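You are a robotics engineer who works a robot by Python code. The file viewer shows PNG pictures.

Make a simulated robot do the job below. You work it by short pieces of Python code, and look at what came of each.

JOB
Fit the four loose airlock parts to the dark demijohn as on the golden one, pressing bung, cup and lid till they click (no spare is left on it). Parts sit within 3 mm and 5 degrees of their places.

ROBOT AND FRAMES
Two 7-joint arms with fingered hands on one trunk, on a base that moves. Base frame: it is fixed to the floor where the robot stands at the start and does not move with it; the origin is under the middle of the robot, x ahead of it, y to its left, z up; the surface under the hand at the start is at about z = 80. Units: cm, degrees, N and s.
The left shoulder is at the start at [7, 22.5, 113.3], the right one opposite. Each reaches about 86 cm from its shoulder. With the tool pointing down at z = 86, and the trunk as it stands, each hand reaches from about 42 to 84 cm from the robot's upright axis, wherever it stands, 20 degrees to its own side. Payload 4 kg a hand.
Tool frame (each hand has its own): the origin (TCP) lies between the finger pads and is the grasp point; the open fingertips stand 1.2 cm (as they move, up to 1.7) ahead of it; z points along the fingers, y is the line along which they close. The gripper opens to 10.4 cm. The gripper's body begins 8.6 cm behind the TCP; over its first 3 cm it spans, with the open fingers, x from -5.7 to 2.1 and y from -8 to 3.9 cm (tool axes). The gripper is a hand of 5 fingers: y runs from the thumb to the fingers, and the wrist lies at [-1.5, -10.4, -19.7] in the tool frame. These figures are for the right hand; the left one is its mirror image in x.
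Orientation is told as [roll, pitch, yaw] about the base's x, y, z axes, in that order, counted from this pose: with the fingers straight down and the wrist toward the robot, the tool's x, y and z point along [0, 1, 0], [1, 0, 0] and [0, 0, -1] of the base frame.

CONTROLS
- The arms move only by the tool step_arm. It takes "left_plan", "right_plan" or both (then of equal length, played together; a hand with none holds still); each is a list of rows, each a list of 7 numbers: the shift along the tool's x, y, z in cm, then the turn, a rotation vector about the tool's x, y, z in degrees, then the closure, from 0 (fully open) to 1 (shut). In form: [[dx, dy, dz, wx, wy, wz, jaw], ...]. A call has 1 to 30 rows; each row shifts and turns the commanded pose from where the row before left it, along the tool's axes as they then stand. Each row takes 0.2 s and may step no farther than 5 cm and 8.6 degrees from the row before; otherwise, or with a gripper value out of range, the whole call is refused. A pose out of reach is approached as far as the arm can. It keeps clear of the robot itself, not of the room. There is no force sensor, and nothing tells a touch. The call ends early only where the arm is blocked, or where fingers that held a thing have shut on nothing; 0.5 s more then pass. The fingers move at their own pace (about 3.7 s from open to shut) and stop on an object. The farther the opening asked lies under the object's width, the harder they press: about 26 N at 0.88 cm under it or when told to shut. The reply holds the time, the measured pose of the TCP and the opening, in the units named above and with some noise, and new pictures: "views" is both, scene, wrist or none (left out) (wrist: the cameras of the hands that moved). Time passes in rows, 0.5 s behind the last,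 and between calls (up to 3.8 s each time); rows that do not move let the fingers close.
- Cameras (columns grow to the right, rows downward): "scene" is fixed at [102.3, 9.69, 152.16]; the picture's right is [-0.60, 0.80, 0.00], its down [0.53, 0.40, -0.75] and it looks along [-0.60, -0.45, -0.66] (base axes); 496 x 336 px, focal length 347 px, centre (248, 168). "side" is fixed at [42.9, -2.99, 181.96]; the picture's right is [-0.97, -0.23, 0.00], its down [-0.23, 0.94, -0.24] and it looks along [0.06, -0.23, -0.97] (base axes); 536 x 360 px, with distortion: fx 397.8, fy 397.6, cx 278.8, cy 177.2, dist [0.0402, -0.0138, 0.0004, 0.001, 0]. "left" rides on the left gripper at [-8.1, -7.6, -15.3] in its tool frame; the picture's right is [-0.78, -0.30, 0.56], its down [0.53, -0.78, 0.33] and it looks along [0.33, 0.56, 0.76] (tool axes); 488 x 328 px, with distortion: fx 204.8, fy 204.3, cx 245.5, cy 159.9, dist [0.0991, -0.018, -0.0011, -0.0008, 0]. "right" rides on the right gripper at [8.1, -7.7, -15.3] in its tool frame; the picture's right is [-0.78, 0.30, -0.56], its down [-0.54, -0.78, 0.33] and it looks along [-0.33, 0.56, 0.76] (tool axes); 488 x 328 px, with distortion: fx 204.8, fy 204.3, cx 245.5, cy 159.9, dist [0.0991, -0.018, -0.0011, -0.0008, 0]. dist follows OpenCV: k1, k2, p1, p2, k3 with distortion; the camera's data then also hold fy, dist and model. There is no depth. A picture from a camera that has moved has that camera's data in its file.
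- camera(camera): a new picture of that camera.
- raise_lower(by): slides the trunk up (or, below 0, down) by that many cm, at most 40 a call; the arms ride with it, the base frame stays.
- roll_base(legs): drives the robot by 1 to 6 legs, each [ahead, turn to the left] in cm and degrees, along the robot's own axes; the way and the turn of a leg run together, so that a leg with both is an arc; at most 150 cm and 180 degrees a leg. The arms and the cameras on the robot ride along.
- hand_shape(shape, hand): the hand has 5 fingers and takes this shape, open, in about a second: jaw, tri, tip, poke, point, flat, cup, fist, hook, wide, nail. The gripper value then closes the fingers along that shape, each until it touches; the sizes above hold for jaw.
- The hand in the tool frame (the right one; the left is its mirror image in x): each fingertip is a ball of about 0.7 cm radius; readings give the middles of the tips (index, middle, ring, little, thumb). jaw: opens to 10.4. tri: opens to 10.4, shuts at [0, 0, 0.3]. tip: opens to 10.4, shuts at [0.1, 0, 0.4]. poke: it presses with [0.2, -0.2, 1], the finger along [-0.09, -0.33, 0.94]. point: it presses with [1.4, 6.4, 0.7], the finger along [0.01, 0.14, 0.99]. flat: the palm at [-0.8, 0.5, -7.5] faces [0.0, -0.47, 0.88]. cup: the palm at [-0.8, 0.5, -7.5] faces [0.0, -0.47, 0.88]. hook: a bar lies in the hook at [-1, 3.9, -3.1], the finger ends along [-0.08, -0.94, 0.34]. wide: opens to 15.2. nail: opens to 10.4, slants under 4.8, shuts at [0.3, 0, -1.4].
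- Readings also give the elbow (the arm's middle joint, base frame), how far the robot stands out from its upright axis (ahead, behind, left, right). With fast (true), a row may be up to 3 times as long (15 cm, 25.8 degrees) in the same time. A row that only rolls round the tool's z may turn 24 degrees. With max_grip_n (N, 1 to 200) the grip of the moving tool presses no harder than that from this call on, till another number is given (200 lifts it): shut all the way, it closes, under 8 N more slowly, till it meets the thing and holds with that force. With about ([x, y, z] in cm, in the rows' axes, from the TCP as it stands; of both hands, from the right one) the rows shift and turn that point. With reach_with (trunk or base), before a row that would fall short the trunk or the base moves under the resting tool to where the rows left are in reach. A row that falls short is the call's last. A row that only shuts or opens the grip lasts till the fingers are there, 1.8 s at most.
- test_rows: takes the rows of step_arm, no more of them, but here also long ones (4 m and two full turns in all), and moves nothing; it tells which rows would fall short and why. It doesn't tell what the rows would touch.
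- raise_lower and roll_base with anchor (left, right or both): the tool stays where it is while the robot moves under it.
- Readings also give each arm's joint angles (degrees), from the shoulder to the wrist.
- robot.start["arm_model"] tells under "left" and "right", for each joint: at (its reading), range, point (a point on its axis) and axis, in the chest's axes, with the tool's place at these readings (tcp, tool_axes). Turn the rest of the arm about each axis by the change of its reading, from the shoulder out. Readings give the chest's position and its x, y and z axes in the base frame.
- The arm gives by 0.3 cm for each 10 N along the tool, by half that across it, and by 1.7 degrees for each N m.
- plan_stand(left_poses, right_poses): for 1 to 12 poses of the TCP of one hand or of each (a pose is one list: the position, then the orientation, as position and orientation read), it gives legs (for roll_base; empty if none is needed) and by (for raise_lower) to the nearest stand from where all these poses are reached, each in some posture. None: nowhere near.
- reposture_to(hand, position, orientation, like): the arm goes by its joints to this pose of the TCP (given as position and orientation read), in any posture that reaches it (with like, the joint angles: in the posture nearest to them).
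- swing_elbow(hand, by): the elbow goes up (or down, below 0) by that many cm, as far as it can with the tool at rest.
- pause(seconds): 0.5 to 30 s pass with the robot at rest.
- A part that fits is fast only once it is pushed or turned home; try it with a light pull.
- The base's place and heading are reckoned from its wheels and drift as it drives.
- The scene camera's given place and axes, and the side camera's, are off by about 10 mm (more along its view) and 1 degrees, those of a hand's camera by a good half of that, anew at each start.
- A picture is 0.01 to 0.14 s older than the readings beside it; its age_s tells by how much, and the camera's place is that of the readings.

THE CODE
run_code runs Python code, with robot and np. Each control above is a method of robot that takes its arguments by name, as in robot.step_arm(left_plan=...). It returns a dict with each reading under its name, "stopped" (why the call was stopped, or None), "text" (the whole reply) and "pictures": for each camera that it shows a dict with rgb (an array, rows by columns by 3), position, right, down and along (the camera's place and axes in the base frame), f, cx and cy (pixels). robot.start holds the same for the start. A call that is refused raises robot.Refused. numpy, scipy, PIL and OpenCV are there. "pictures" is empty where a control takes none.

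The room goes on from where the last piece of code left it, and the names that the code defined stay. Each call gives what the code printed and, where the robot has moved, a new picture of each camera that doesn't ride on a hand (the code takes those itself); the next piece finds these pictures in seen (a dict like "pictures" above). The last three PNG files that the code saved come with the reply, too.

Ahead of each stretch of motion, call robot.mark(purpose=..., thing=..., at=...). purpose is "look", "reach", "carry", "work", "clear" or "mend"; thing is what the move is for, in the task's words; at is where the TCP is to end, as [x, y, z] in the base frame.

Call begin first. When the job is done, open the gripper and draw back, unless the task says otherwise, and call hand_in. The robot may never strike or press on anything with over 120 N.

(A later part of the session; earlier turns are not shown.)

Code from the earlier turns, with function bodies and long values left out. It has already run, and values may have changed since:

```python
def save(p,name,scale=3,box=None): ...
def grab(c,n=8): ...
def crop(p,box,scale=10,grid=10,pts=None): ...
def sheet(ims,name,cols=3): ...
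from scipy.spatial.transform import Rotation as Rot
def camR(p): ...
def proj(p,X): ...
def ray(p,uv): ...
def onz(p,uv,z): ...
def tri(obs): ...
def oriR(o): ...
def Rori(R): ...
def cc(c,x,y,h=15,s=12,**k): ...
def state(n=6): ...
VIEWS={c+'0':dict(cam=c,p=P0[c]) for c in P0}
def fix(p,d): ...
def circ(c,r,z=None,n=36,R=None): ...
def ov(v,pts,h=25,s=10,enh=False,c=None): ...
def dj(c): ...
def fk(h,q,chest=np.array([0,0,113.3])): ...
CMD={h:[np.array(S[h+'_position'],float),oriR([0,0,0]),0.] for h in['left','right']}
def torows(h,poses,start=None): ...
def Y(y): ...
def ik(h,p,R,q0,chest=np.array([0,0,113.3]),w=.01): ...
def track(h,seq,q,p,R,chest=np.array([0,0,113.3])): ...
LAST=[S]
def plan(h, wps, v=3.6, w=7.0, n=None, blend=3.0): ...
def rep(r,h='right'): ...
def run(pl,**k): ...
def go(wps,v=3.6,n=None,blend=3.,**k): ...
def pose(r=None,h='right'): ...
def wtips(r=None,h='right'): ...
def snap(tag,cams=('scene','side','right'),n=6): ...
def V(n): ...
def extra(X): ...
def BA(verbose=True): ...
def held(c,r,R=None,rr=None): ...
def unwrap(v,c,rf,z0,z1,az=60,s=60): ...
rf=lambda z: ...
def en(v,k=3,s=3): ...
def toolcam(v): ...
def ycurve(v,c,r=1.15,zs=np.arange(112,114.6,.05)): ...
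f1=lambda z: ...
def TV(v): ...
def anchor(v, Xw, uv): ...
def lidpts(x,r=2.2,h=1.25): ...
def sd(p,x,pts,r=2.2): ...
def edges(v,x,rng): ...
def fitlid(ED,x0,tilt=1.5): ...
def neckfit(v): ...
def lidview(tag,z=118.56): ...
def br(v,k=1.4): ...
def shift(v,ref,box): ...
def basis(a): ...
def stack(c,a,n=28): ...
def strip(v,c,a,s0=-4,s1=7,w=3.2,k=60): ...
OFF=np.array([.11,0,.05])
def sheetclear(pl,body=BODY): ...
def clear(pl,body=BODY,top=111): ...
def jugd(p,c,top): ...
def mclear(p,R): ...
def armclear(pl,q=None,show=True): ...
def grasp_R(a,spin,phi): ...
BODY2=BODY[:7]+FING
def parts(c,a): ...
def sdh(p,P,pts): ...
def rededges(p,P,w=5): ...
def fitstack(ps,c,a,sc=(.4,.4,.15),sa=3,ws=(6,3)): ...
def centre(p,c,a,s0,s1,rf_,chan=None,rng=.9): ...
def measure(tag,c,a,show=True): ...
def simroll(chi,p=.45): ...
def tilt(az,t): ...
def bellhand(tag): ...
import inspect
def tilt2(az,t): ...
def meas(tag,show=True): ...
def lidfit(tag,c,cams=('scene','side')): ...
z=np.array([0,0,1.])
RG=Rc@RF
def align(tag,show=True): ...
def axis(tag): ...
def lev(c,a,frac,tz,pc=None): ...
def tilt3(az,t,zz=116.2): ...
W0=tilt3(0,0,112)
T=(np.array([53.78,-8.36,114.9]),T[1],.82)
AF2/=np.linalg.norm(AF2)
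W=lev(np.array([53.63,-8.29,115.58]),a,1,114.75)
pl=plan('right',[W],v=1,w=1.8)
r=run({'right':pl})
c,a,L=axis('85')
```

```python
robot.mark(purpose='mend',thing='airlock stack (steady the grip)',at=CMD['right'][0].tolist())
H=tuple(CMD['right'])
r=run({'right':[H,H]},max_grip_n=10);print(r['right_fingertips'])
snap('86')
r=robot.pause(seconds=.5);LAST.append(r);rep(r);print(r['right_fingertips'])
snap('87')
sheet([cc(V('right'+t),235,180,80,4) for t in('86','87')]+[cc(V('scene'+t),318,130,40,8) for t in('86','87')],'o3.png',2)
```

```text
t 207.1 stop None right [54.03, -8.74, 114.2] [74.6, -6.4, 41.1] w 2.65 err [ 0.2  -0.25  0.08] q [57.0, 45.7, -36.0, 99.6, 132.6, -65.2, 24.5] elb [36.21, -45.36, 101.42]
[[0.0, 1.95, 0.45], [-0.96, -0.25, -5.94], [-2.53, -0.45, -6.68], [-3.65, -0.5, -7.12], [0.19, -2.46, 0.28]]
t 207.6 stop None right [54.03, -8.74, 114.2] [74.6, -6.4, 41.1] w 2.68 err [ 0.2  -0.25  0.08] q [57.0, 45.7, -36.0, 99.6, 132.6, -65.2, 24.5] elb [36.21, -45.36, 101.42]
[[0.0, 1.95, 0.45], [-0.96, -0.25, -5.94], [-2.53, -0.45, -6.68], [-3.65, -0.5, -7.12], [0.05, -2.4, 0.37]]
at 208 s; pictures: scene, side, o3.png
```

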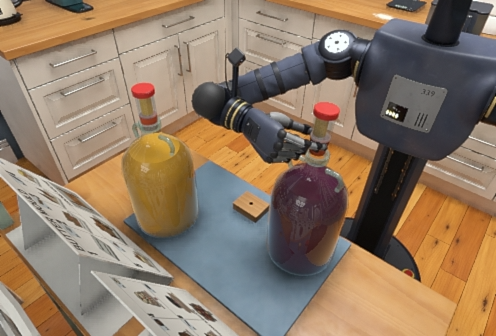

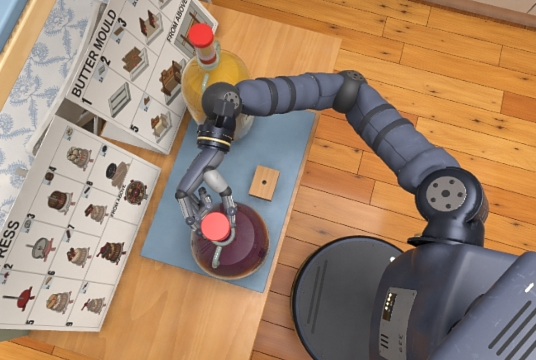

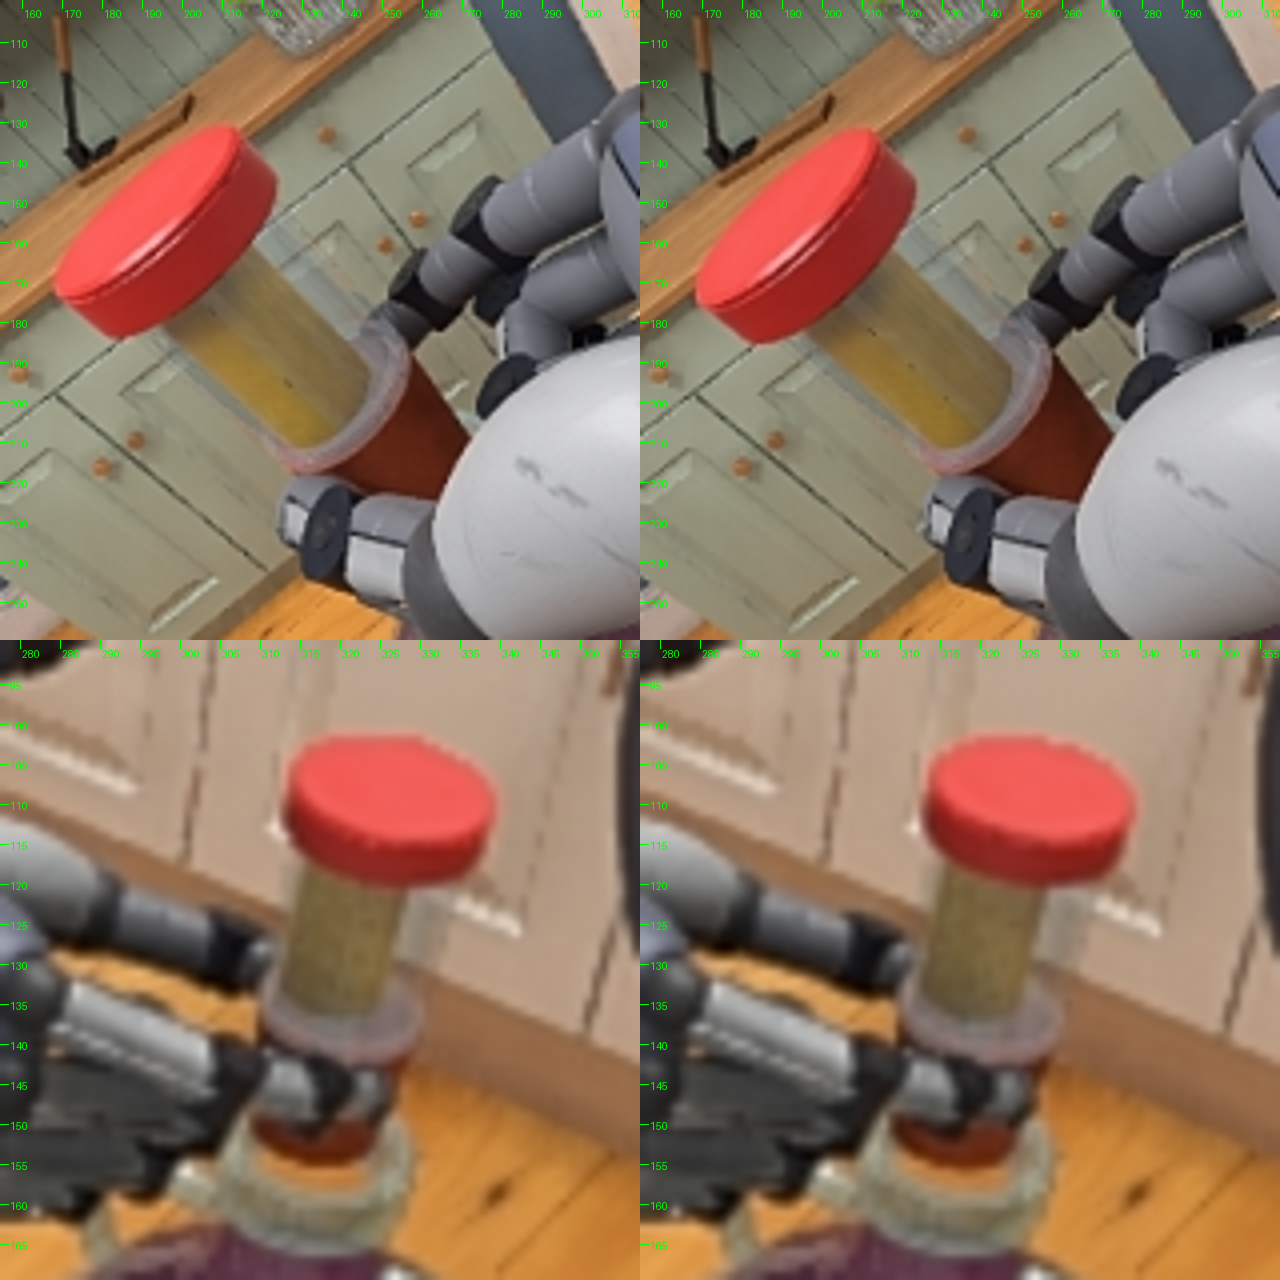

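```python
AF2=np.array([.968,.07,-.24]);AF2/=np.linalg.norm(AF2);CF2=np.array([.55,-.05,.3])
c,a,L=axis('86');print('bottom',(L-9.1*a).round(2));c,a,L=axis('87');print('bottom',(L-9.1*a).round(2))
```

```text
86 axis [-0.034  0.016  0.999] c [ 53.56  -8.42 114.69] lid [ 53.46  -8.34 120.72] lid-6a [ 53.66  -8.43 114.72] in hand [ 0.55 -0.06  0.31] [ 0.968  0.096 -0.231] bell [-0.19 -0.45  0.  ]
bottom [ 53.77  -8.48 111.62]
87 axis [-0.102  0.312  0.944] c [ 54.05 -10.05 114.89] lid [ 53.4   -8.37 120.66] lid-6a [ 54.01 -10.24 114.99] in hand [ 0.55 -0.03  0.29] [0.971 0.233 0.046] bell [-0.34  0.5  -0.2 ]
bottom [ 54.33 -11.21 112.07]
at 208 s; pictures: o1.png
```

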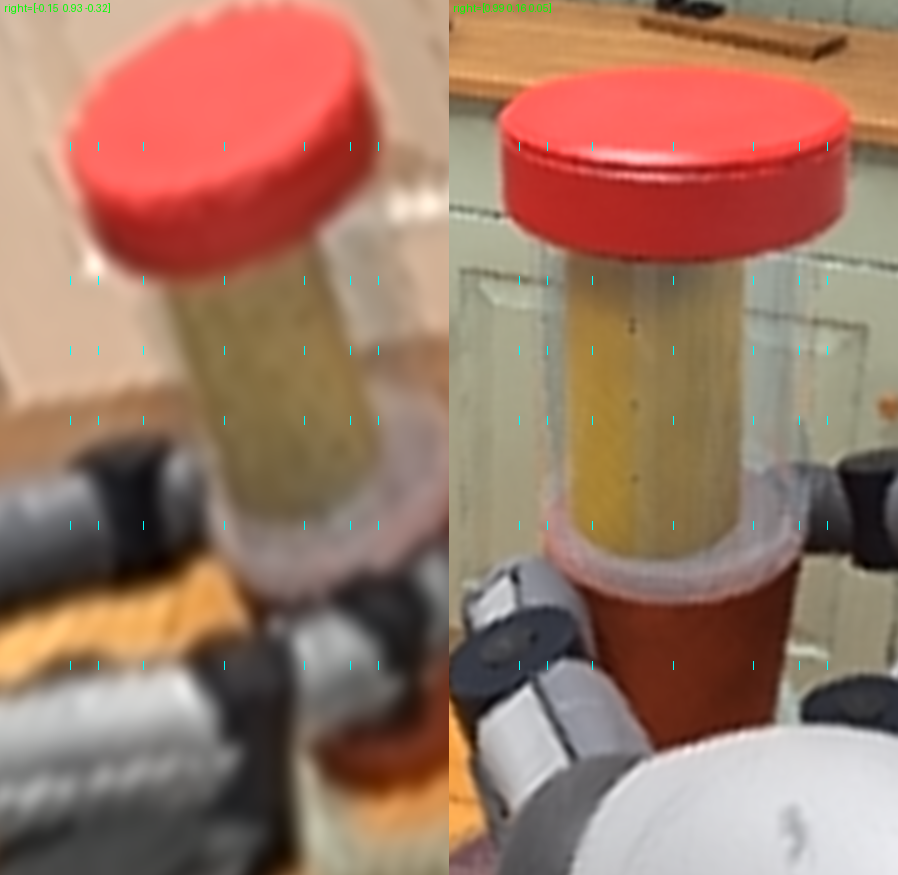

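```python
src=inspect.getsource(axis).replace("lambda s:1.84+.107*s,(0,-1,-.5)) if","lambda s:1.84+.107*s,(0,-1,-.5),.2) if").replace("range(3)","range(2)")
exec(src);AXSRC=src
AF2=np.array([.969,.085,-.232]);AF2/=np.linalg.norm(AF2)
c,a,L=axis('87')
W0=tilt3(0,0,112);print(Rori(W0[1]))
T=tilt3(67,14,115.8);pl=plan('right',[T],v=.5,w=2.5);clear(pl+[tilt3(67,23,115.8)],BODY2);armclear(pl+[tilt3(67,23,115.8)])
print('lowest bung edge',min((p+R@CF2-3.2*R@AF2)[2]-1.5*np.linalg.norm((R@AF2)[:2]) for p,R,_ in pl+[tilt3(67,23,115.8)]))
robot.mark(purpose='mend',thing='bell in the airlock cup (centre it)',at=T[0].tolist())
r=run({'right':pl});print(r['right_fingertips'])
snap('88');c,a,L=axis('88');print(shift('right88','right87',(172,130,222,182)))
```

```text
87 axis [-0.059  0.005  0.998] c [ 53.56  -8.42 114.69] lid [ 53.4   -8.37 120.66] lid-6a [ 53.75  -8.4  114.67] in hand [ 0.54 -0.02  0.28] [ 0.972  0.07  -0.223] bell [-0.19 -0.45 -0.01]
[76.54201314 -4.86363329 40.11517027]
dark [18.4, 15.3, 9.4, 4.6, 3.9, 5.8, 4.7, 4.1, 2.7, 3.4, 3.3, 2.4, 3.5, 3.0, 4.4, 5.7, 6.6]
gold [16.6, 7.5, 13.2, 18.1, 22.7, 22.4, 22.3, 27.0, 26.7, 25.6, 25.8, 25.1, 24.0, 23.7, 22.6, 20.5, 17.3]
forearm dark/gold [15.4  7.6] q [ 75.  45. -47.  96. 126. -78.  47.] elb [ 39. -45. 108.] e 0.00
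lowest bung edge 111.3921083213902
t 209.5 stop None right [54.04, -8.59, 115.8] [70.1, 7.8, 40.2] w 2.67 err [ 0.19 -0.19  0.  ] q [69.5, 46.3, -43.5, 97.4, 128.6, -72.3, 39.9] elb [37.88, -45.76, 106.19]
[[0.0, 1.95, 0.45], [-0.96, -0.25, -5.94], [-2.53, -0.45, -6.68], [-3.65, -0.5, -7.12], [0.08, -2.48, 0.31]]
88 axis [0.087 0.186 0.979] c [ 53.6   -7.99 116.22] lid [ 54.03  -7.04 122.13] lid-6a [ 53.5   -8.15 116.26] in hand [ 0.58 -0.17  0.37] [ 0.965  0.052 -0.258] bell [-0.07 -0.52  0.11]
[-0.89  3.38]
at 209 s; pictures: scene, side, o1.png
```

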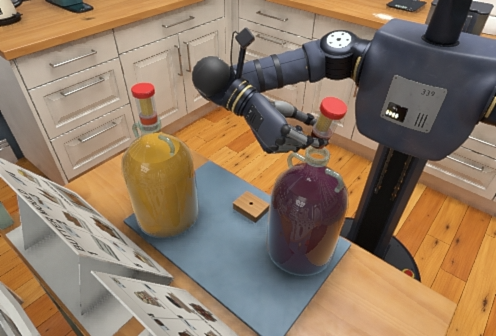

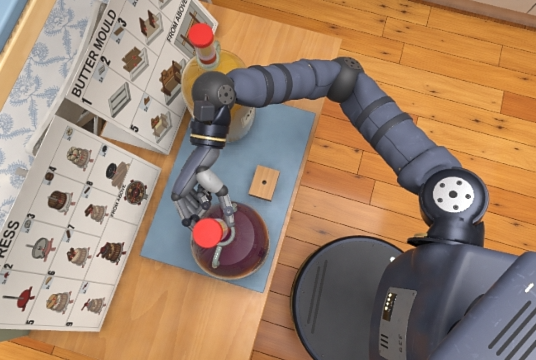

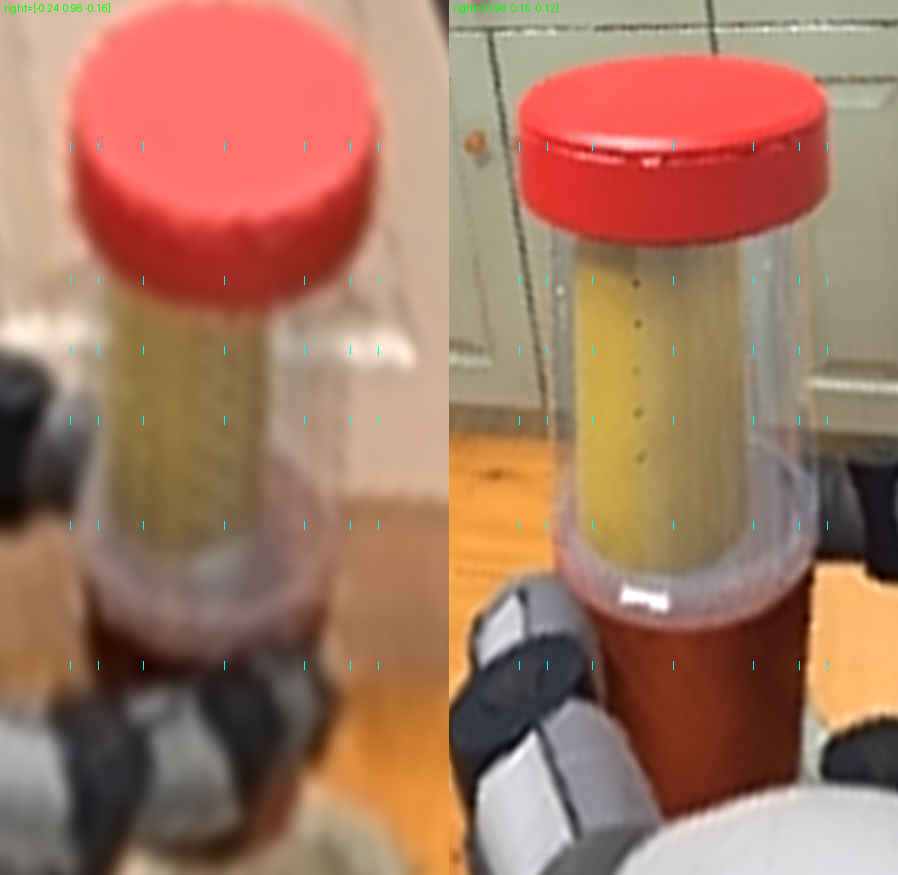

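```python
CF2=np.array([.55,-.06,.31])
def axis2(tag,name='o1.png'):
    p_,Rr=pose(VIEWS['right'+tag]['r']);ps=V('scene'+tag);ph=TV('right'+tag)
    ph['position']=Rr@ph['position']
    for k in('right','down','along'):ph[k]=Rr@ph[k]
    a=Rr@AF2;ch=Rr@CF2;c=p_+OFF+[-.2,0,0]+ch
    for it in range(3):
        o=[centre(p,cc_,a,5.0,5.8,lambda s:2.2+0*s,(.6,-1,-.6)) for p,cc_ in((ps,c),(ph,ch))]
        a=a+np.linalg.solve(np.array([o[0][2],o[1][2],a]),[o[0][0]/5.4,o[1][0]/5.4,0]);a/=np.linalg.norm(a)
    offs=[]
    for s0,s1 in((.6,1.4),(2.4,3.2)):
        ob=[centre(p,cc_,a,s0,s1,lambda s:1.15+0*s,(.3,.3,-1)) for p,cc_ in((ps,c),(ph,ch))]
        offs.append(np.linalg.solve(np.array([ob[0][2],ob[1][2],a]),[ob[0][0],ob[1][0],0]))
    L=lidfit(tag,c+6*a-[0,0,6])
    print(tag,'axis',a.round(3),'tilt %.1f az %.0f'%(np.degrees(np.arccos(a[2])),np.degrees(np.arctan2(a[1],a[0]))),'c',c.round(2),'lid',L.round(2),'lid-6a',(L-6*a).round(2),'in hand',(Rr.T@a).round(3),'bell low/high',offs[0].round(2),offs[1].round(2))
    sheet([strip(ps,c,a,-5,7.5,k=70),strip(ph,ch,a,-5,7.5,k=70)],name,2)
    return c,a,L
for t in('76','86','87','88'):axis2(t)
robot.mark(purpose='mend',thing='bell in the airlock cup (centre it)',at=T[0].tolist())
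r=run({'right':[tilt3(63,21.8,115.8),tilt3(63,14.8,115.8)]});print(r['right_fingertips'])
snap('89');c,a,L=axis2('89')
```

```text
76 axis [-0.019  0.006  1.   ] tilt 1.2 az 162 c [ 53.6   -8.42 114.42] lid [ 53.5   -8.39 120.4 ] lid-6a [ 53.62  -8.43 114.4 ] in hand [ 0.988 -0.018 -0.155] bell low/high [0.1  0.08 0.  ] [0.06 0.11 0.  ]
86 axis [-0.037  0.025  0.999] tilt 2.6 az 146 c [ 53.56  -8.48 114.69] lid [ 53.46  -8.34 120.72] lid-6a [ 53.68  -8.49 114.72] in hand [ 0.97   0.1   -0.222] bell low/high [-0.2  -0.41  0.  ] [-0.2  -0.43  0.  ]
87 axis [-0.051  0.016  0.999] tilt 3.1 az 162 c [ 53.56  -8.48 114.69] lid [ 53.4   -8.37 120.66] lid-6a [ 53.71  -8.47 114.67] in hand [ 0.972  0.084 -0.22 ] bell low/high [-0.16 -0.4  -0.  ] [-0.17 -0.42 -0.  ]
88 axis [0.058 0.226 0.972] tilt 13.5 az 76 c [ 53.64  -8.23 116.27] lid [ 54.02  -7.04 122.13] lid-6a [ 53.68  -8.39 116.29] in hand [ 0.976  0.056 -0.209] bell low/high [-0.16 -0.35  0.09] [-0.16 -0.41  0.11]
t 210.4 stop None right [54.01, -8.58, 115.8] [70.7, 8.9, 40.3] w 2.63 err [ 0.16 -0.18  0.  ] q [69.5, 46.2, -43.5, 97.1, 128.8, -72.8, 40.8] elb [37.8, -45.32, 106.22]
[[0.0, 1.95, 0.45], [-0.96, -0.25, -5.94], [-2.53, -0.45, -6.68], [-3.65, -0.5, -7.12], [-0.1, -2.38, 0.35]]
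89 axis [0.039 0.197 0.98 ] tilt 11.6 az 79 c [ 53.62  -8.21 116.27] lid [ 53.8   -7.18 122.11] lid-6a [ 53.57  -8.37 116.23] in hand [ 0.978  0.004 -0.21 ] bell low/high [-0.15 -0.44  0.09] [-0.17 -0.44  0.1 ]
at 210 s; pictures: scene, side, o1.png
```

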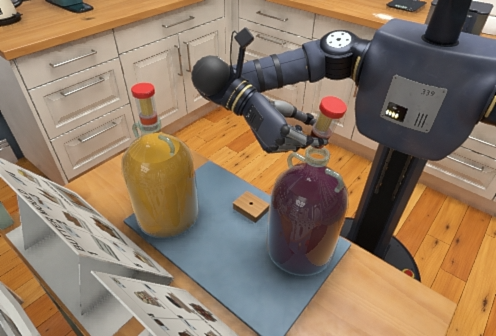

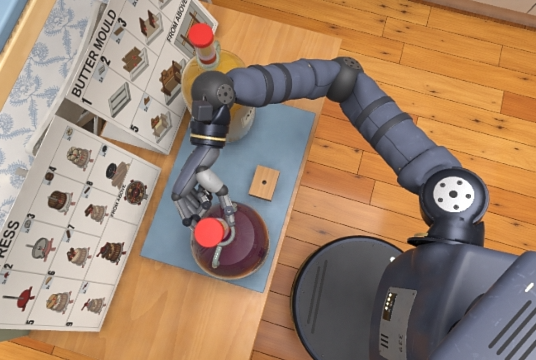

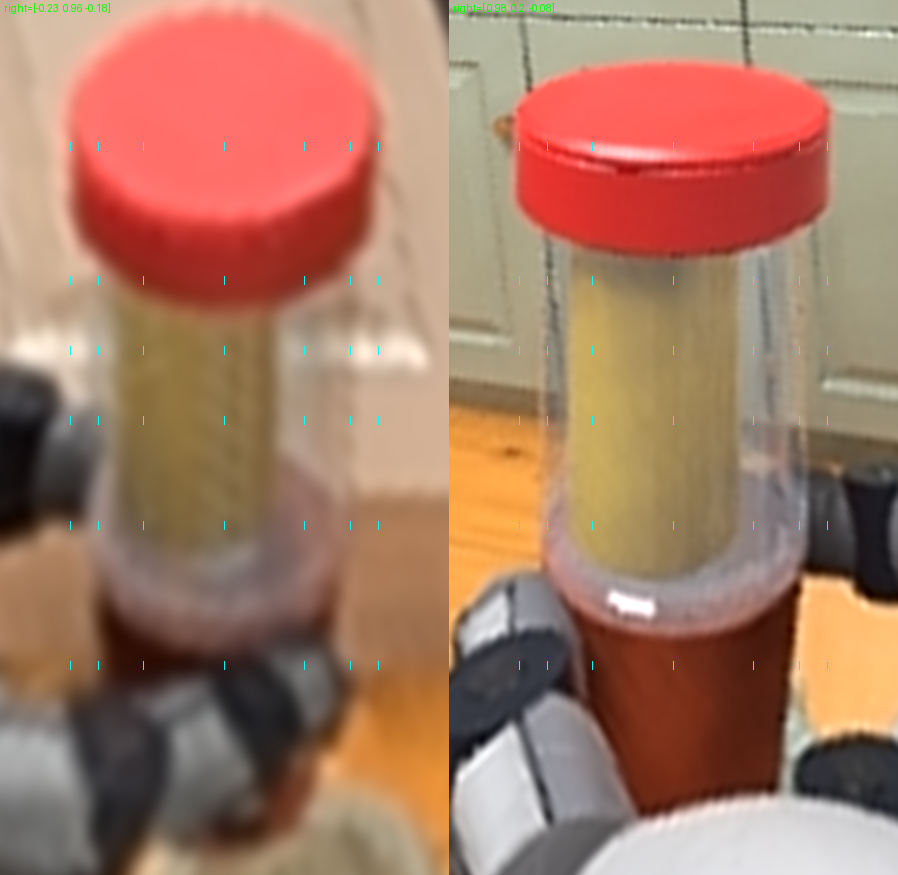

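```python
AF2=np.array([.976,.015,-.215]);AF2/=np.linalg.norm(AF2)
pl=[tilt3(67,14.5,115.9),tilt3(67,22,115.9),tilt3(67,14.5,115.9)];clear(pl,BODY2);armclear(pl)
robot.mark(purpose='mend',thing='bell in the airlock cup (centre it)',at=T[0].tolist())
r=run({'right':pl});print(r['right_fingertips'])
snap('90');c,a,L=axis2('90')
```

```text
dark [20.6, 18.1, 12.0, 5.9, 4.3, 6.9, 6.9, 4.6, 4.2, 5.2, 3.9, 3.7, 3.9, 3.9, 5.5, 6.4, 9.0]
gold [20.6, 9.1, 14.8, 19.1, 22.6, 23.4, 23.8, 27.2, 27.2, 26.3, 25.6, 25.3, 23.9, 23.8, 23.0, 20.7, 18.4]
forearm dark/gold [17.9  8.4] q [ 71.  46. -45.  97. 128. -74.  45.] elb [ 38. -45. 107.] e 0.00
t 211.7 stop None right [54.17, -8.54, 115.95] [70.8, 12.0, 39.4] w 2.68 err [ 0.32 -0.14  0.05] q [70.9, 46.1, -44.4, 96.8, 128.2, -73.9, 44.4] elb [38.31, -45.42, 106.78]
[[0.0, 1.95, 0.45], [-0.96, -0.25, -5.94], [-2.53, -0.45, -6.68], [-3.65, -0.5, -7.12], [-0.1, -2.38, 0.35]]
90 axis [0.087 0.241 0.967] tilt 14.8 az 70 c [ 53.8   -8.16 116.42] lid [ 54.21  -6.91 122.26] lid-6a [ 53.7   -8.35 116.46] in hand [ 0.979  0.014 -0.202] bell low/high [ 0.03  0.06 -0.02] [-0.02  0.1  -0.02]
at 212 s; pictures: scene, side, o1.png
```

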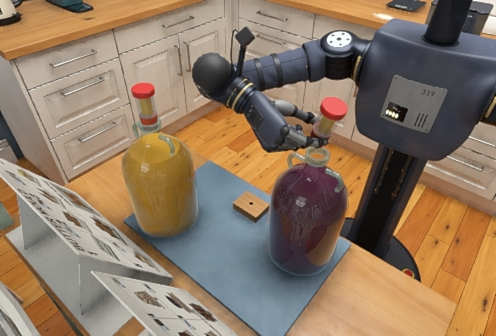

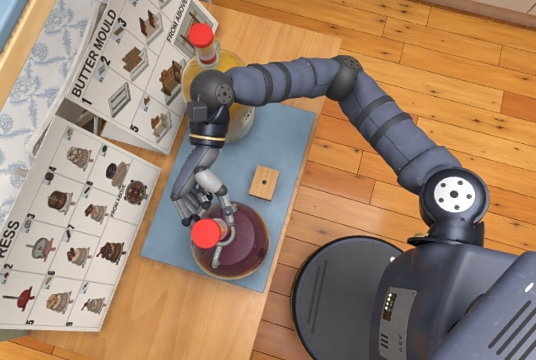

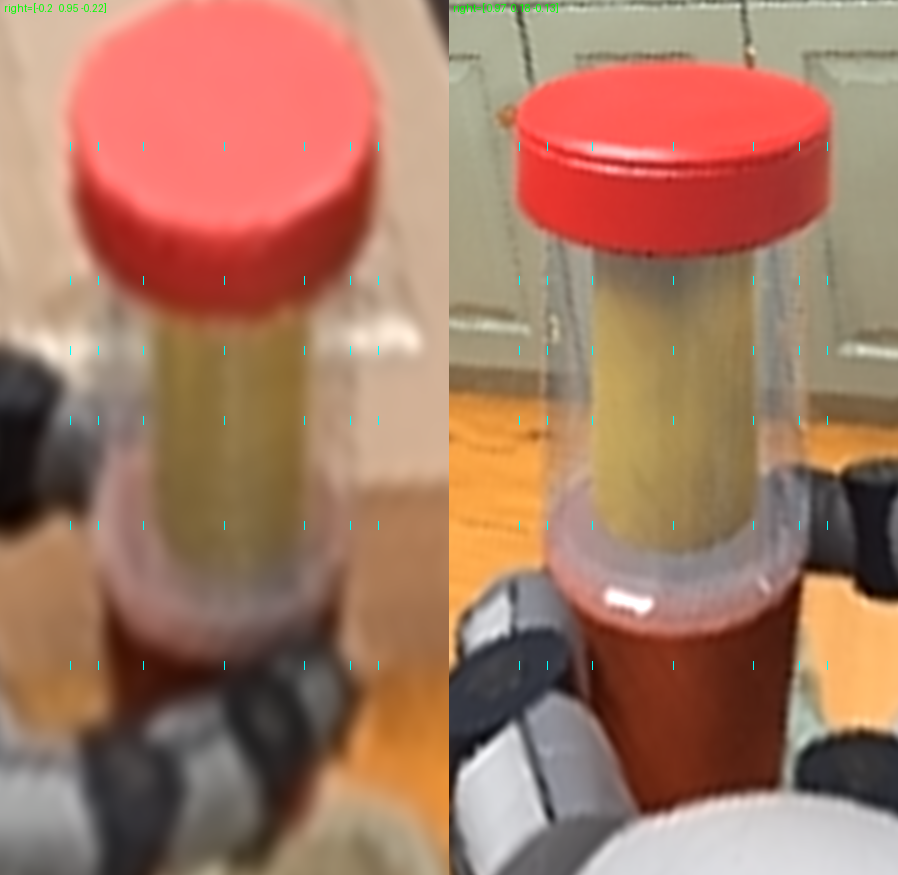

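```python
AF2=np.array([.977,.012,-.213]);AF2/=np.linalg.norm(AF2)
RU=tilt3(0,0)[1];print(Rori(RU))
pV=np.array([53.65,-8.39,114.5])-RU@CF2-[.15,-.17,.05];print(pV)
pl=plan('right',[(pV,RU,.82)],v=1,w=2.5);clear(pl,BODY2);armclear(pl);clear([(pV-[0,0,2.0],RU,.82)],BODY2)
print('lowest bung edge',min((p+R@CF2-3.2*R@AF2)[2]-1.5*np.linalg.norm((R@AF2)[:2]) for p,R,_ in pl))
robot.mark(purpose='mend',thing='bung back into the dark demijohn neck',at=pV.tolist())
r=run({'right':pl});print(r['right_fingertips'])
snap('91');c,a,L=axis2('91','o2.png');align('91');print('bottom',(L-9.1*a).round(2))
```

```text
[77.70168372 -0.68708211 40.00856582]
[ 53.82032556  -8.49952147 113.97940539]
dark [18.3, 15.1, 9.1, 4.4, 3.6, 5.3, 4.6, 3.5, 2.2, 3.1, 2.9, 2.0, 3.2, 2.7, 4.2, 5.5, 6.2]
gold [16.1, 7.4, 12.9, 17.9, 22.7, 22.1, 22.2, 26.8, 26.6, 25.5, 25.6, 25.0, 24.1, 23.6, 22.5, 20.3, 17.2]
forearm dark/gold [15.2  7.5] q [ 58.  47. -38. 100. 133. -65.  31.] elb [ 36. -46. 102.] e 0.00
dark [16.9, 14.3, 8.0, 3.6, 3.0, 4.3, 3.4, 2.5, 0.8, 1.8, 2.6, 1.7, 2.7, 2.6, 3.6, 4.5, 5.4]
gold [15.4, 7.4, 12.1, 17.4, 22.1, 21.5, 21.6, 26.3, 26.1, 25.0, 25.0, 24.3, 23.4, 22.8, 21.9, 19.8, 16.8]
lowest bung edge 111.24998129285666
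t 213.5 stop None right [54.03, -8.84, 113.81] [77.7, -0.6, 40.6] w 2.62 err [ 0.21 -0.34 -0.17] q [58.4, 47.1, -38.9, 99.6, 134.1, -65.0, 29.6] elb [35.86, -45.72, 102.11]
[[0.0, 1.95, 0.45], [-0.96, -0.25, -5.94], [-2.53, -0.45, -6.68], [-3.65, -0.5, -7.12], [0.03, -2.39, 0.26]]
91 axis [0.023 0.041 0.999] tilt 2.7 az 61 c [ 53.62  -8.56 114.33] lid [ 53.77  -8.32 120.43] lid-6a [ 53.63  -8.57 114.43] in hand [ 0.979  0.055 -0.197] bell low/high [-0.01  0.17 -0.01] [-0.01  0.15 -0.01]
lid [ 53.77  -8.32 120.43] kin [ 53.8   -8.57 114.34]
scene [0.0, -0.04] hand [0.1, -0.16]
bottom [ 53.56  -8.69 111.34]
at 214 s; pictures: scene, side, o2.png, o1.png
```

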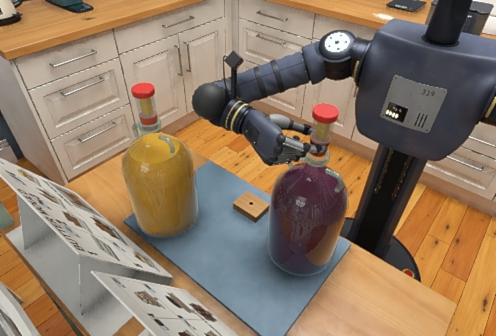

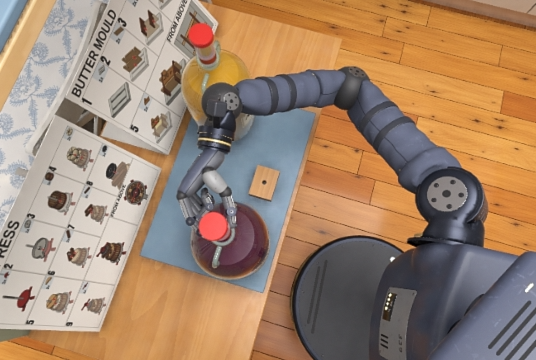

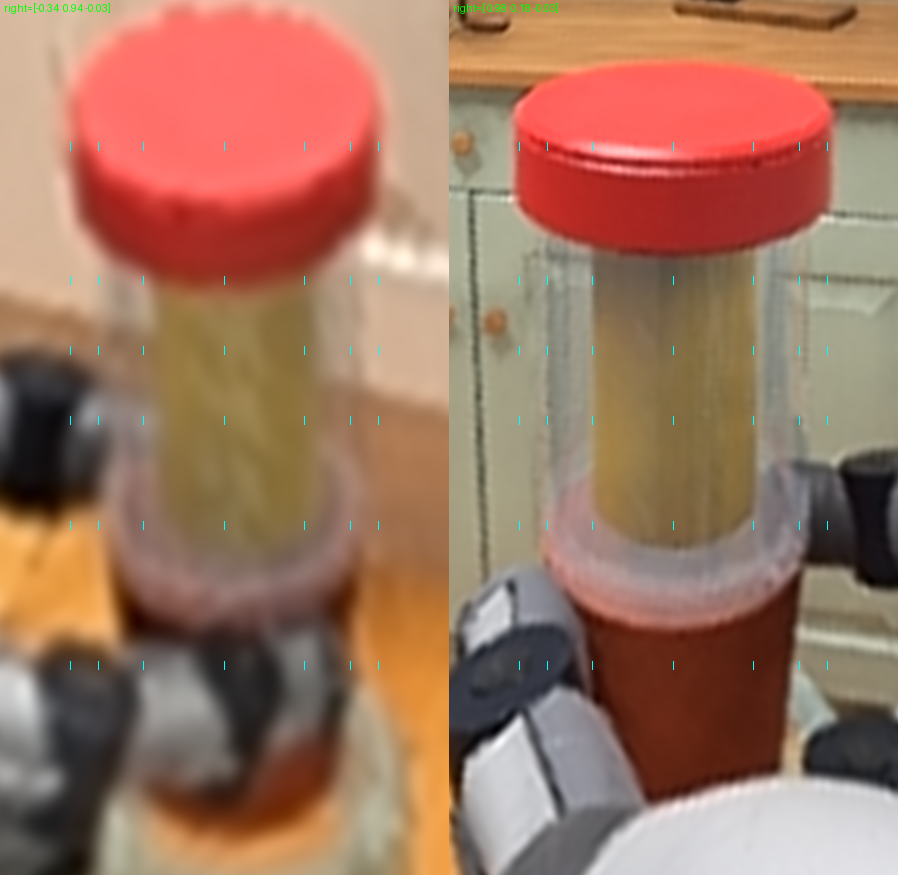

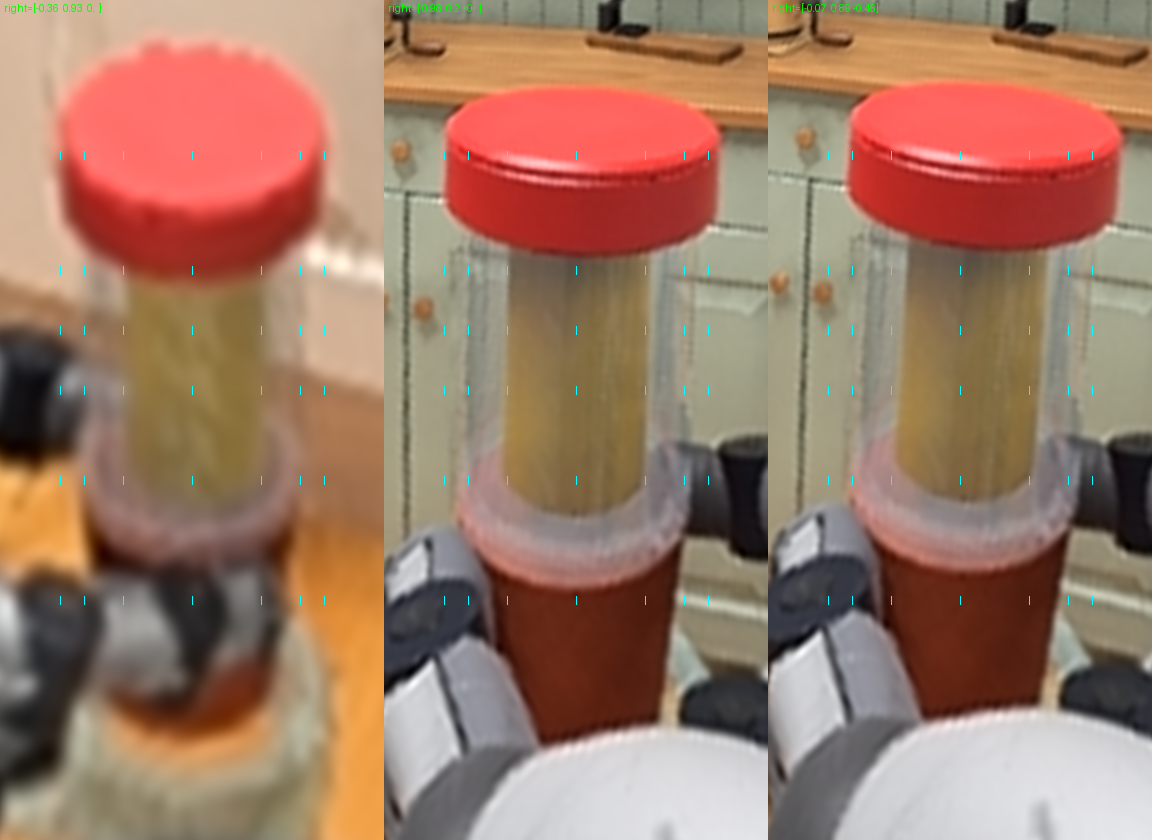

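```python
RU2=Rot.from_rotvec(np.cross(np.array([.024,.02,1]),z)*.5).as_matrix()@RU
pW=np.array([pV[0]+.03,pV[1]+.06,112.35])
pl=[(np.r_[pW[:2],zz],RU2,.82) for zz in(113.9,113.7,113.4,113.05,112.7,112.45,112.35)]
robot.mark(purpose='mend',thing='bung back into the dark demijohn neck',at=pW.tolist())
r=run({'right':pl});print(r['right_fingertips'])
snap('92');c,a,L=axis2('92','o2.png');align('92');print('bottom',(L-9.1*a).round(2))
```

```text
t 215.2 stop None right [54.06, -8.63, 112.33] [77.6, -1.4, 40.5] w 2.69 err [ 0.21 -0.19 -0.02] q [55.9, 47.0, -38.5, 99.8, 133.8, -64.5, 27.0] elb [35.5, -45.6, 101.15]
[[0.1, 2.04, 0.48], [-0.86, -0.19, -5.95], [-2.53, -0.45, -6.68], [-3.65, -0.5, -7.12], [-0.12, -2.41, 0.32]]
92 axis [-0.007 -0.045  0.999] tilt 2.6 az -98 c [ 53.64  -8.36 112.85] lid [ 53.56  -8.63 118.84] lid-6a [ 53.59  -8.36 112.84] in hand [ 0.97  -0.01  -0.244] bell low/high [-0.    0.02  0.  ] [-0.01  0.04  0.  ]
lid [ 53.56  -8.63 118.84] kin [ 53.82  -8.36 112.86]
scene [-0.22, -0.06] hand [-0.02, -0.06]
bottom [ 53.61  -8.22 109.75]
at 215 s; pictures: scene, side, o2.png, o1.png
```

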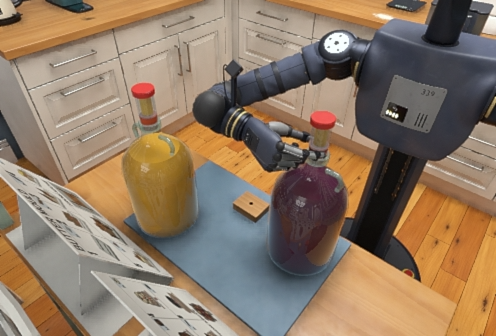

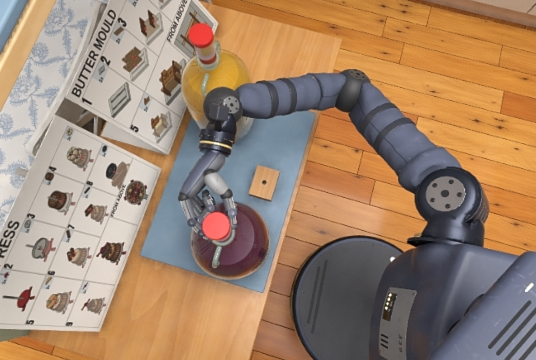

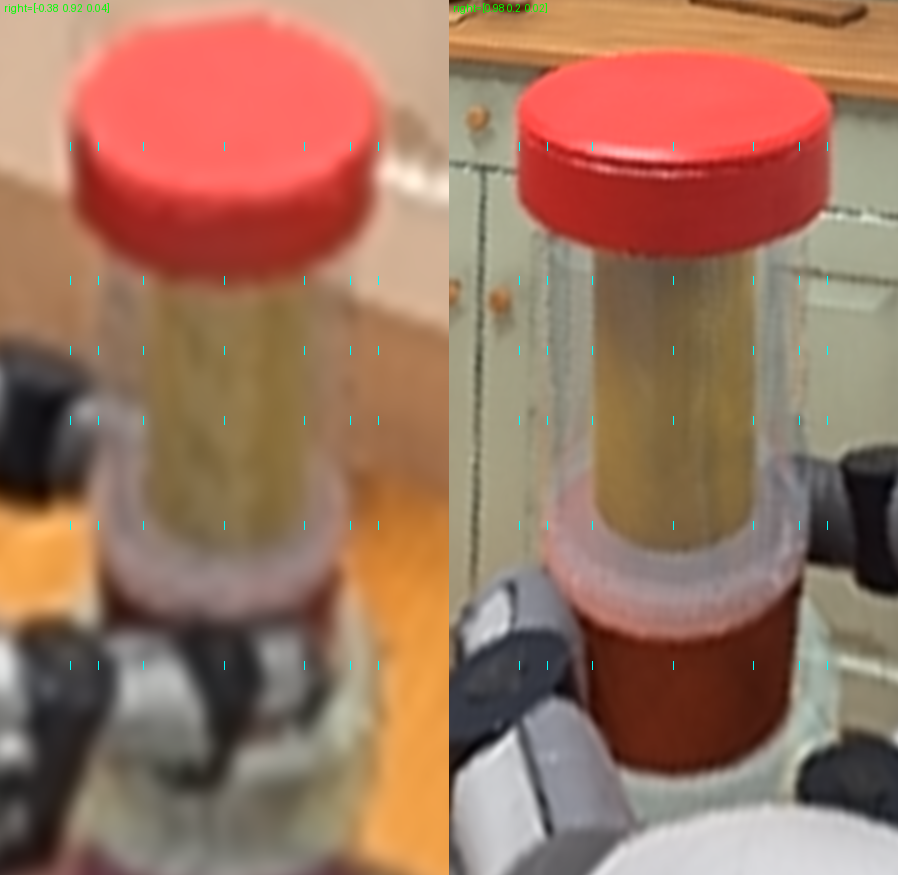

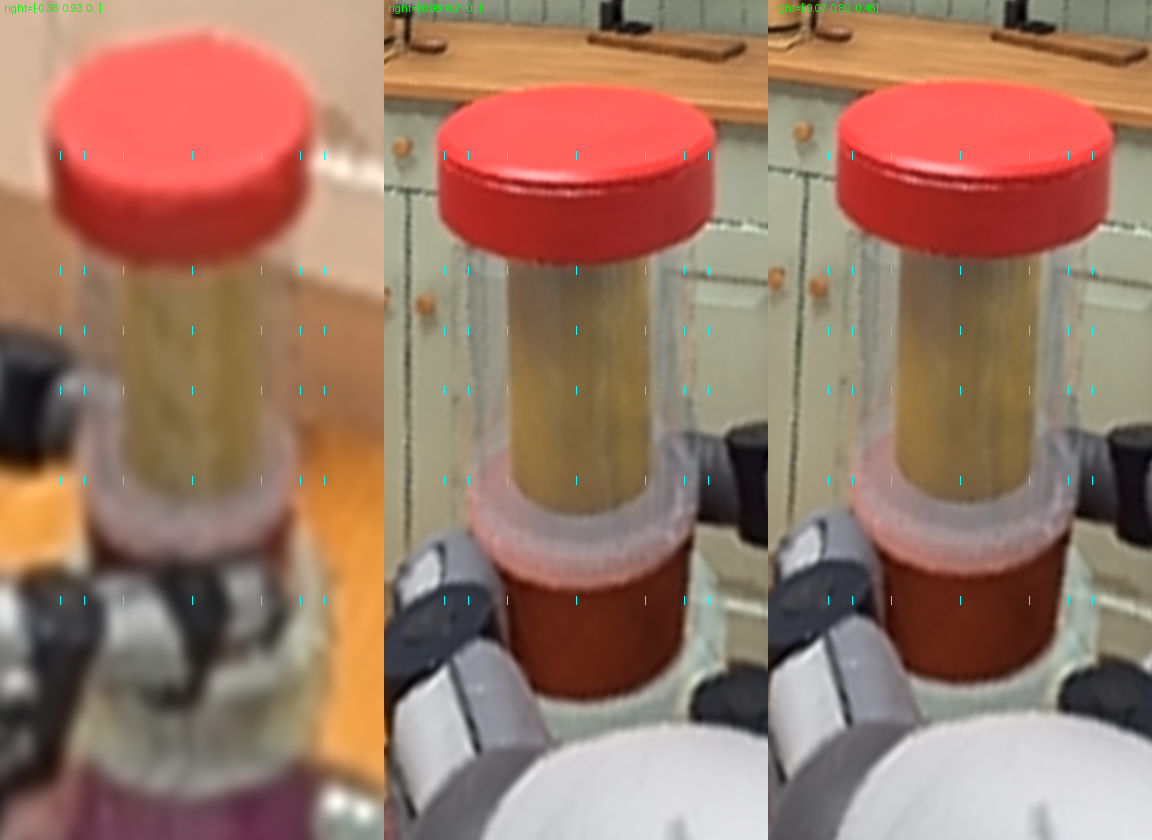

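```python
RU3=Rot.from_rotvec(np.cross(np.array([-.005,-.022,1]),z)).as_matrix()@RU2
pX=np.array([pW[0],pW[1]-.01,111.85])
robot.mark(purpose='work',thing='bung (press home)',at=pX.tolist())
r=run({'right':plan('right',[(pX,RU3,.82)],n=4)});print(r['right_fingertips'])
def chk(t):
    snap(t);c,a,L=axis2(t,'o2.png')
    s1=shift('scene'+t,'scene78',(308,106,340,134));s2=shift('side'+t,'side78',(200,210,230,244));print('lid shift px',s1,s2)
    return max(np.abs(s1).max(),np.abs(s2).max())
chk('93')
```

```text
t 216.4 stop None right [54.07, -8.57, 112.04] [76.8, -0.6, 40.5] w 2.69 err [ 0.22 -0.12  0.19] q [56.4, 47.1, -39.0, 99.7, 133.1, -64.9, 27.6] elb [35.38, -45.87, 101.69]
[[0.1, 2.04, 0.48], [-0.86, -0.19, -5.95], [-2.53, -0.45, -6.68], [-3.65, -0.5, -7.12], [0.06, -2.41, 0.27]]
93 axis [ 0.01  -0.008  1.   ] tilt 0.7 az -36 c [ 53.65  -8.29 112.55] lid [ 53.67  -8.34 118.69] lid-6a [ 53.61  -8.3  112.69] in hand [ 0.971  0.013 -0.24 ] bell low/high [0. 0. 0.] [0.01 0.07 0.  ]
lid shift px [ 0.15 -0.17] [-0.41  0.03]
at 216 s; pictures: scene, side, o2.png
```

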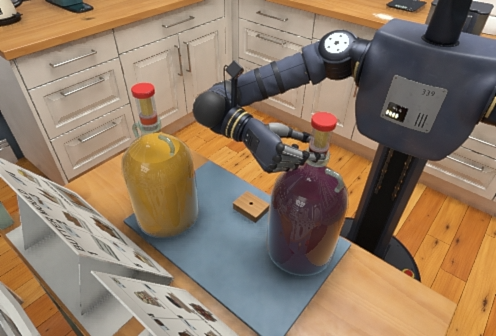

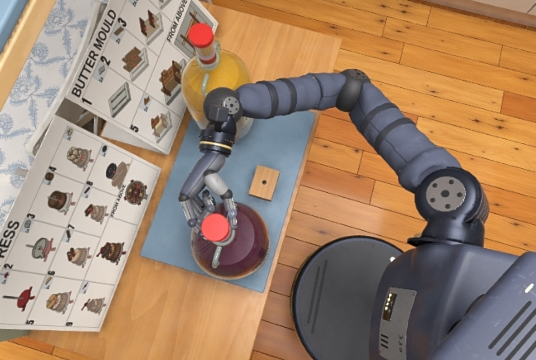

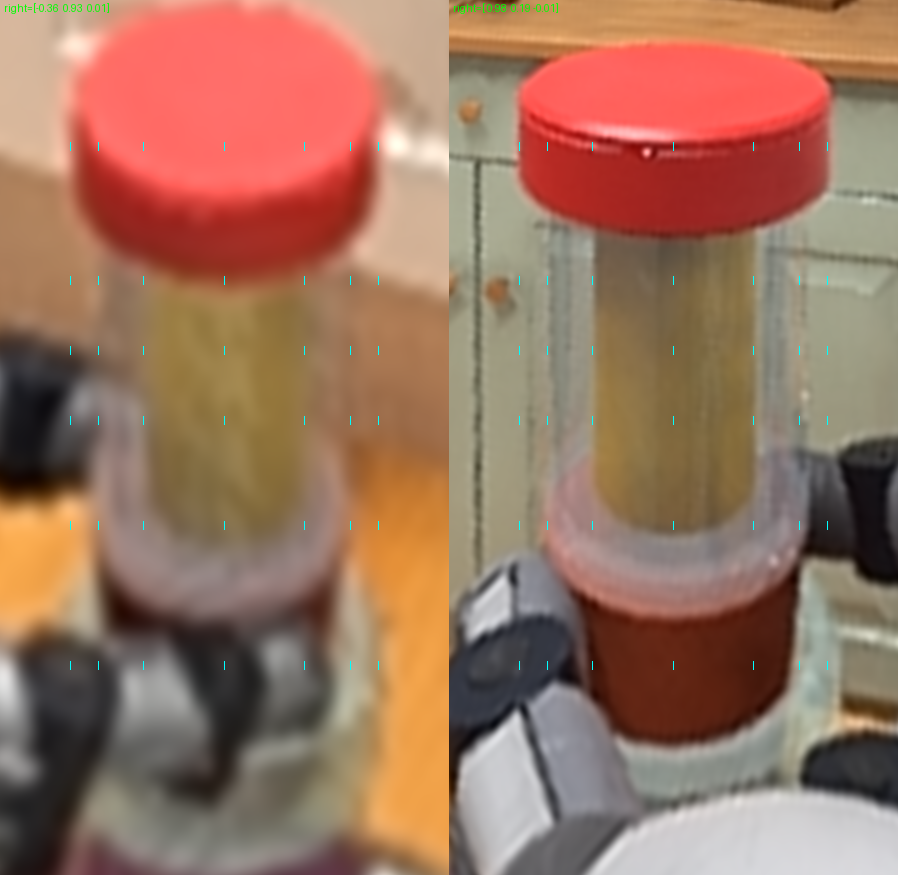

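```python
pY=np.array([pX[0],pX[1],111.42])
robot.mark(purpose='work',thing='bung (press home)',at=pY.tolist())
r=run({'right':plan('right',[(pY,RU3,.82)],n=4)},max_grip_n=18);print(r['right_fingertips'])
chk('94')
```

```text
t 217.2 stop None right [54.14, -8.59, 111.86] [76.9, -0.7, 40.6] w 2.65 err [ 0.29 -0.14  0.44] q [56.0, 47.1, -38.9, 99.7, 133.1, -64.9, 27.1] elb [35.47, -46.0, 101.67]
[[0.1, 2.04, 0.48], [-0.86, -0.19, -5.95], [-2.53, -0.45, -6.68], [-3.72, -0.54, -6.99], [0.2, -2.28, 0.36]]
94 axis [ 0.002 -0.005  1.   ] tilt 0.3 az -74 c [ 53.72  -8.31 112.37] lid [ 53.63  -8.39 118.6 ] lid-6a [ 53.62  -8.35 112.6 ] in hand [ 0.973  0.01  -0.232] bell low/high [0.01 0.07 0.  ] [0.   0.09 0.  ]
lid shift px [-0.02  0.01] [-0.04  0.02]
at 217 s; pictures: scene, side, o2.png
```

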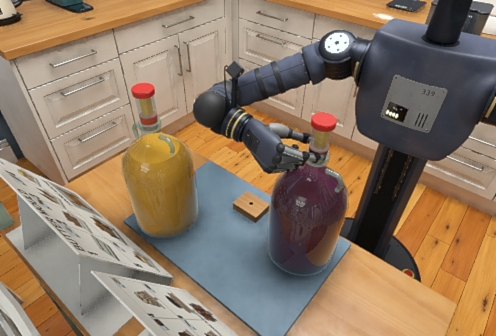

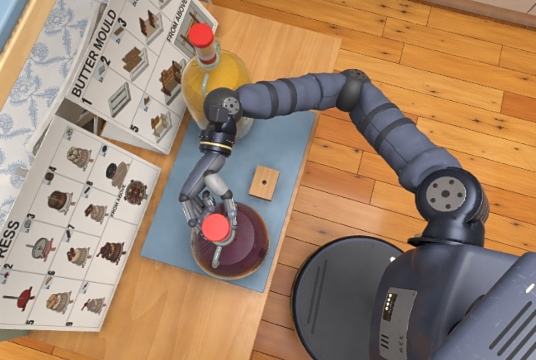

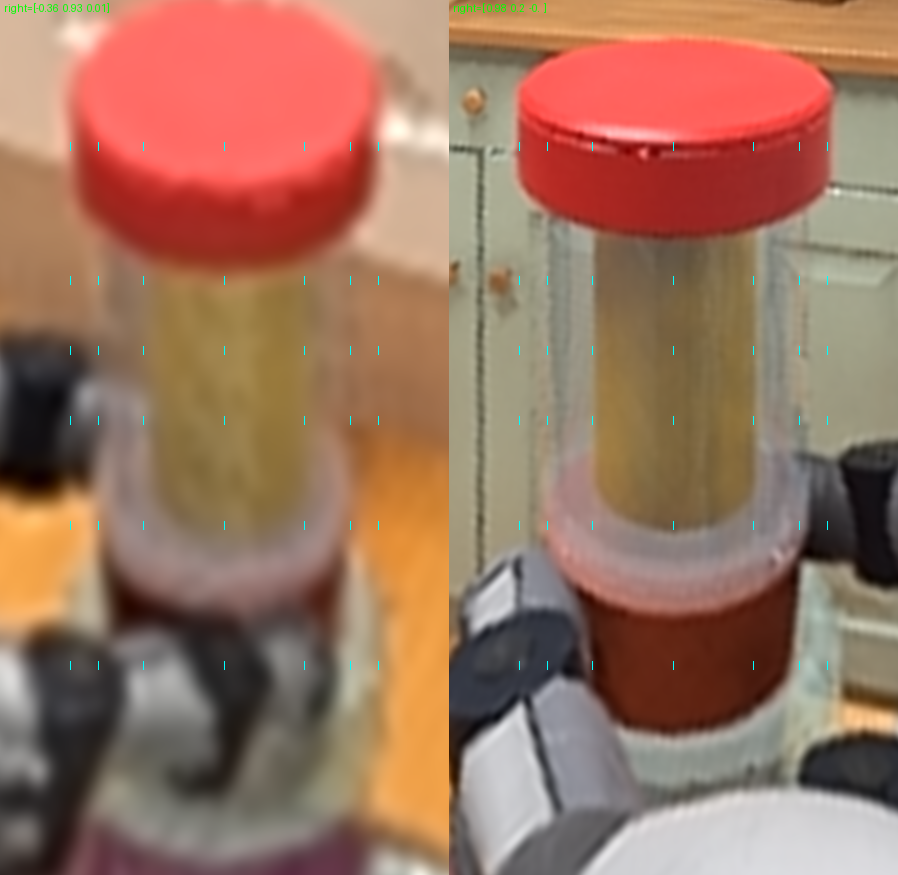

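```python
pZ=np.array([pX[0],pX[1],111.88])
robot.mark(purpose='work',thing='bung (ease off after the click)',at=pZ.tolist())
pl=plan('right',[(pZ,RU3,.82)],n=3)
r=run({'right':pl+[pl[-1]]*2},max_grip_n=3);print(r['right_fingertips'])
chk('95')
```

```text
t 218.5 stop None right [53.96, -8.68, 112.01] [76.8, -0.5, 40.5] w 2.73 err [ 0.11 -0.23  0.13] q [56.3, 47.2, -38.9, 99.9, 133.0, -64.9, 27.7] elb [35.09, -45.92, 101.13]
[[0.08, 2.07, 0.53], [-0.92, -0.31, -5.55], [-2.49, -0.58, -6.17], [-3.55, -0.69, -6.81], [-0.04, -2.33, 0.37]]
95 axis [ 0.007 -0.     1.   ] tilt 0.4 az -3 c [ 53.54  -8.4  112.52] lid [ 53.63  -8.38 118.62] lid-6a [ 53.59  -8.38 112.62] in hand [ 0.972  0.013 -0.233] bell low/high [ 0.03  0.07 -0.  ] [-0.01  0.15  0.  ]
lid shift px [-0.03 -0.06] [ 0.11 -0.03]
at 219 s; pictures: scene, side, o2.png
```

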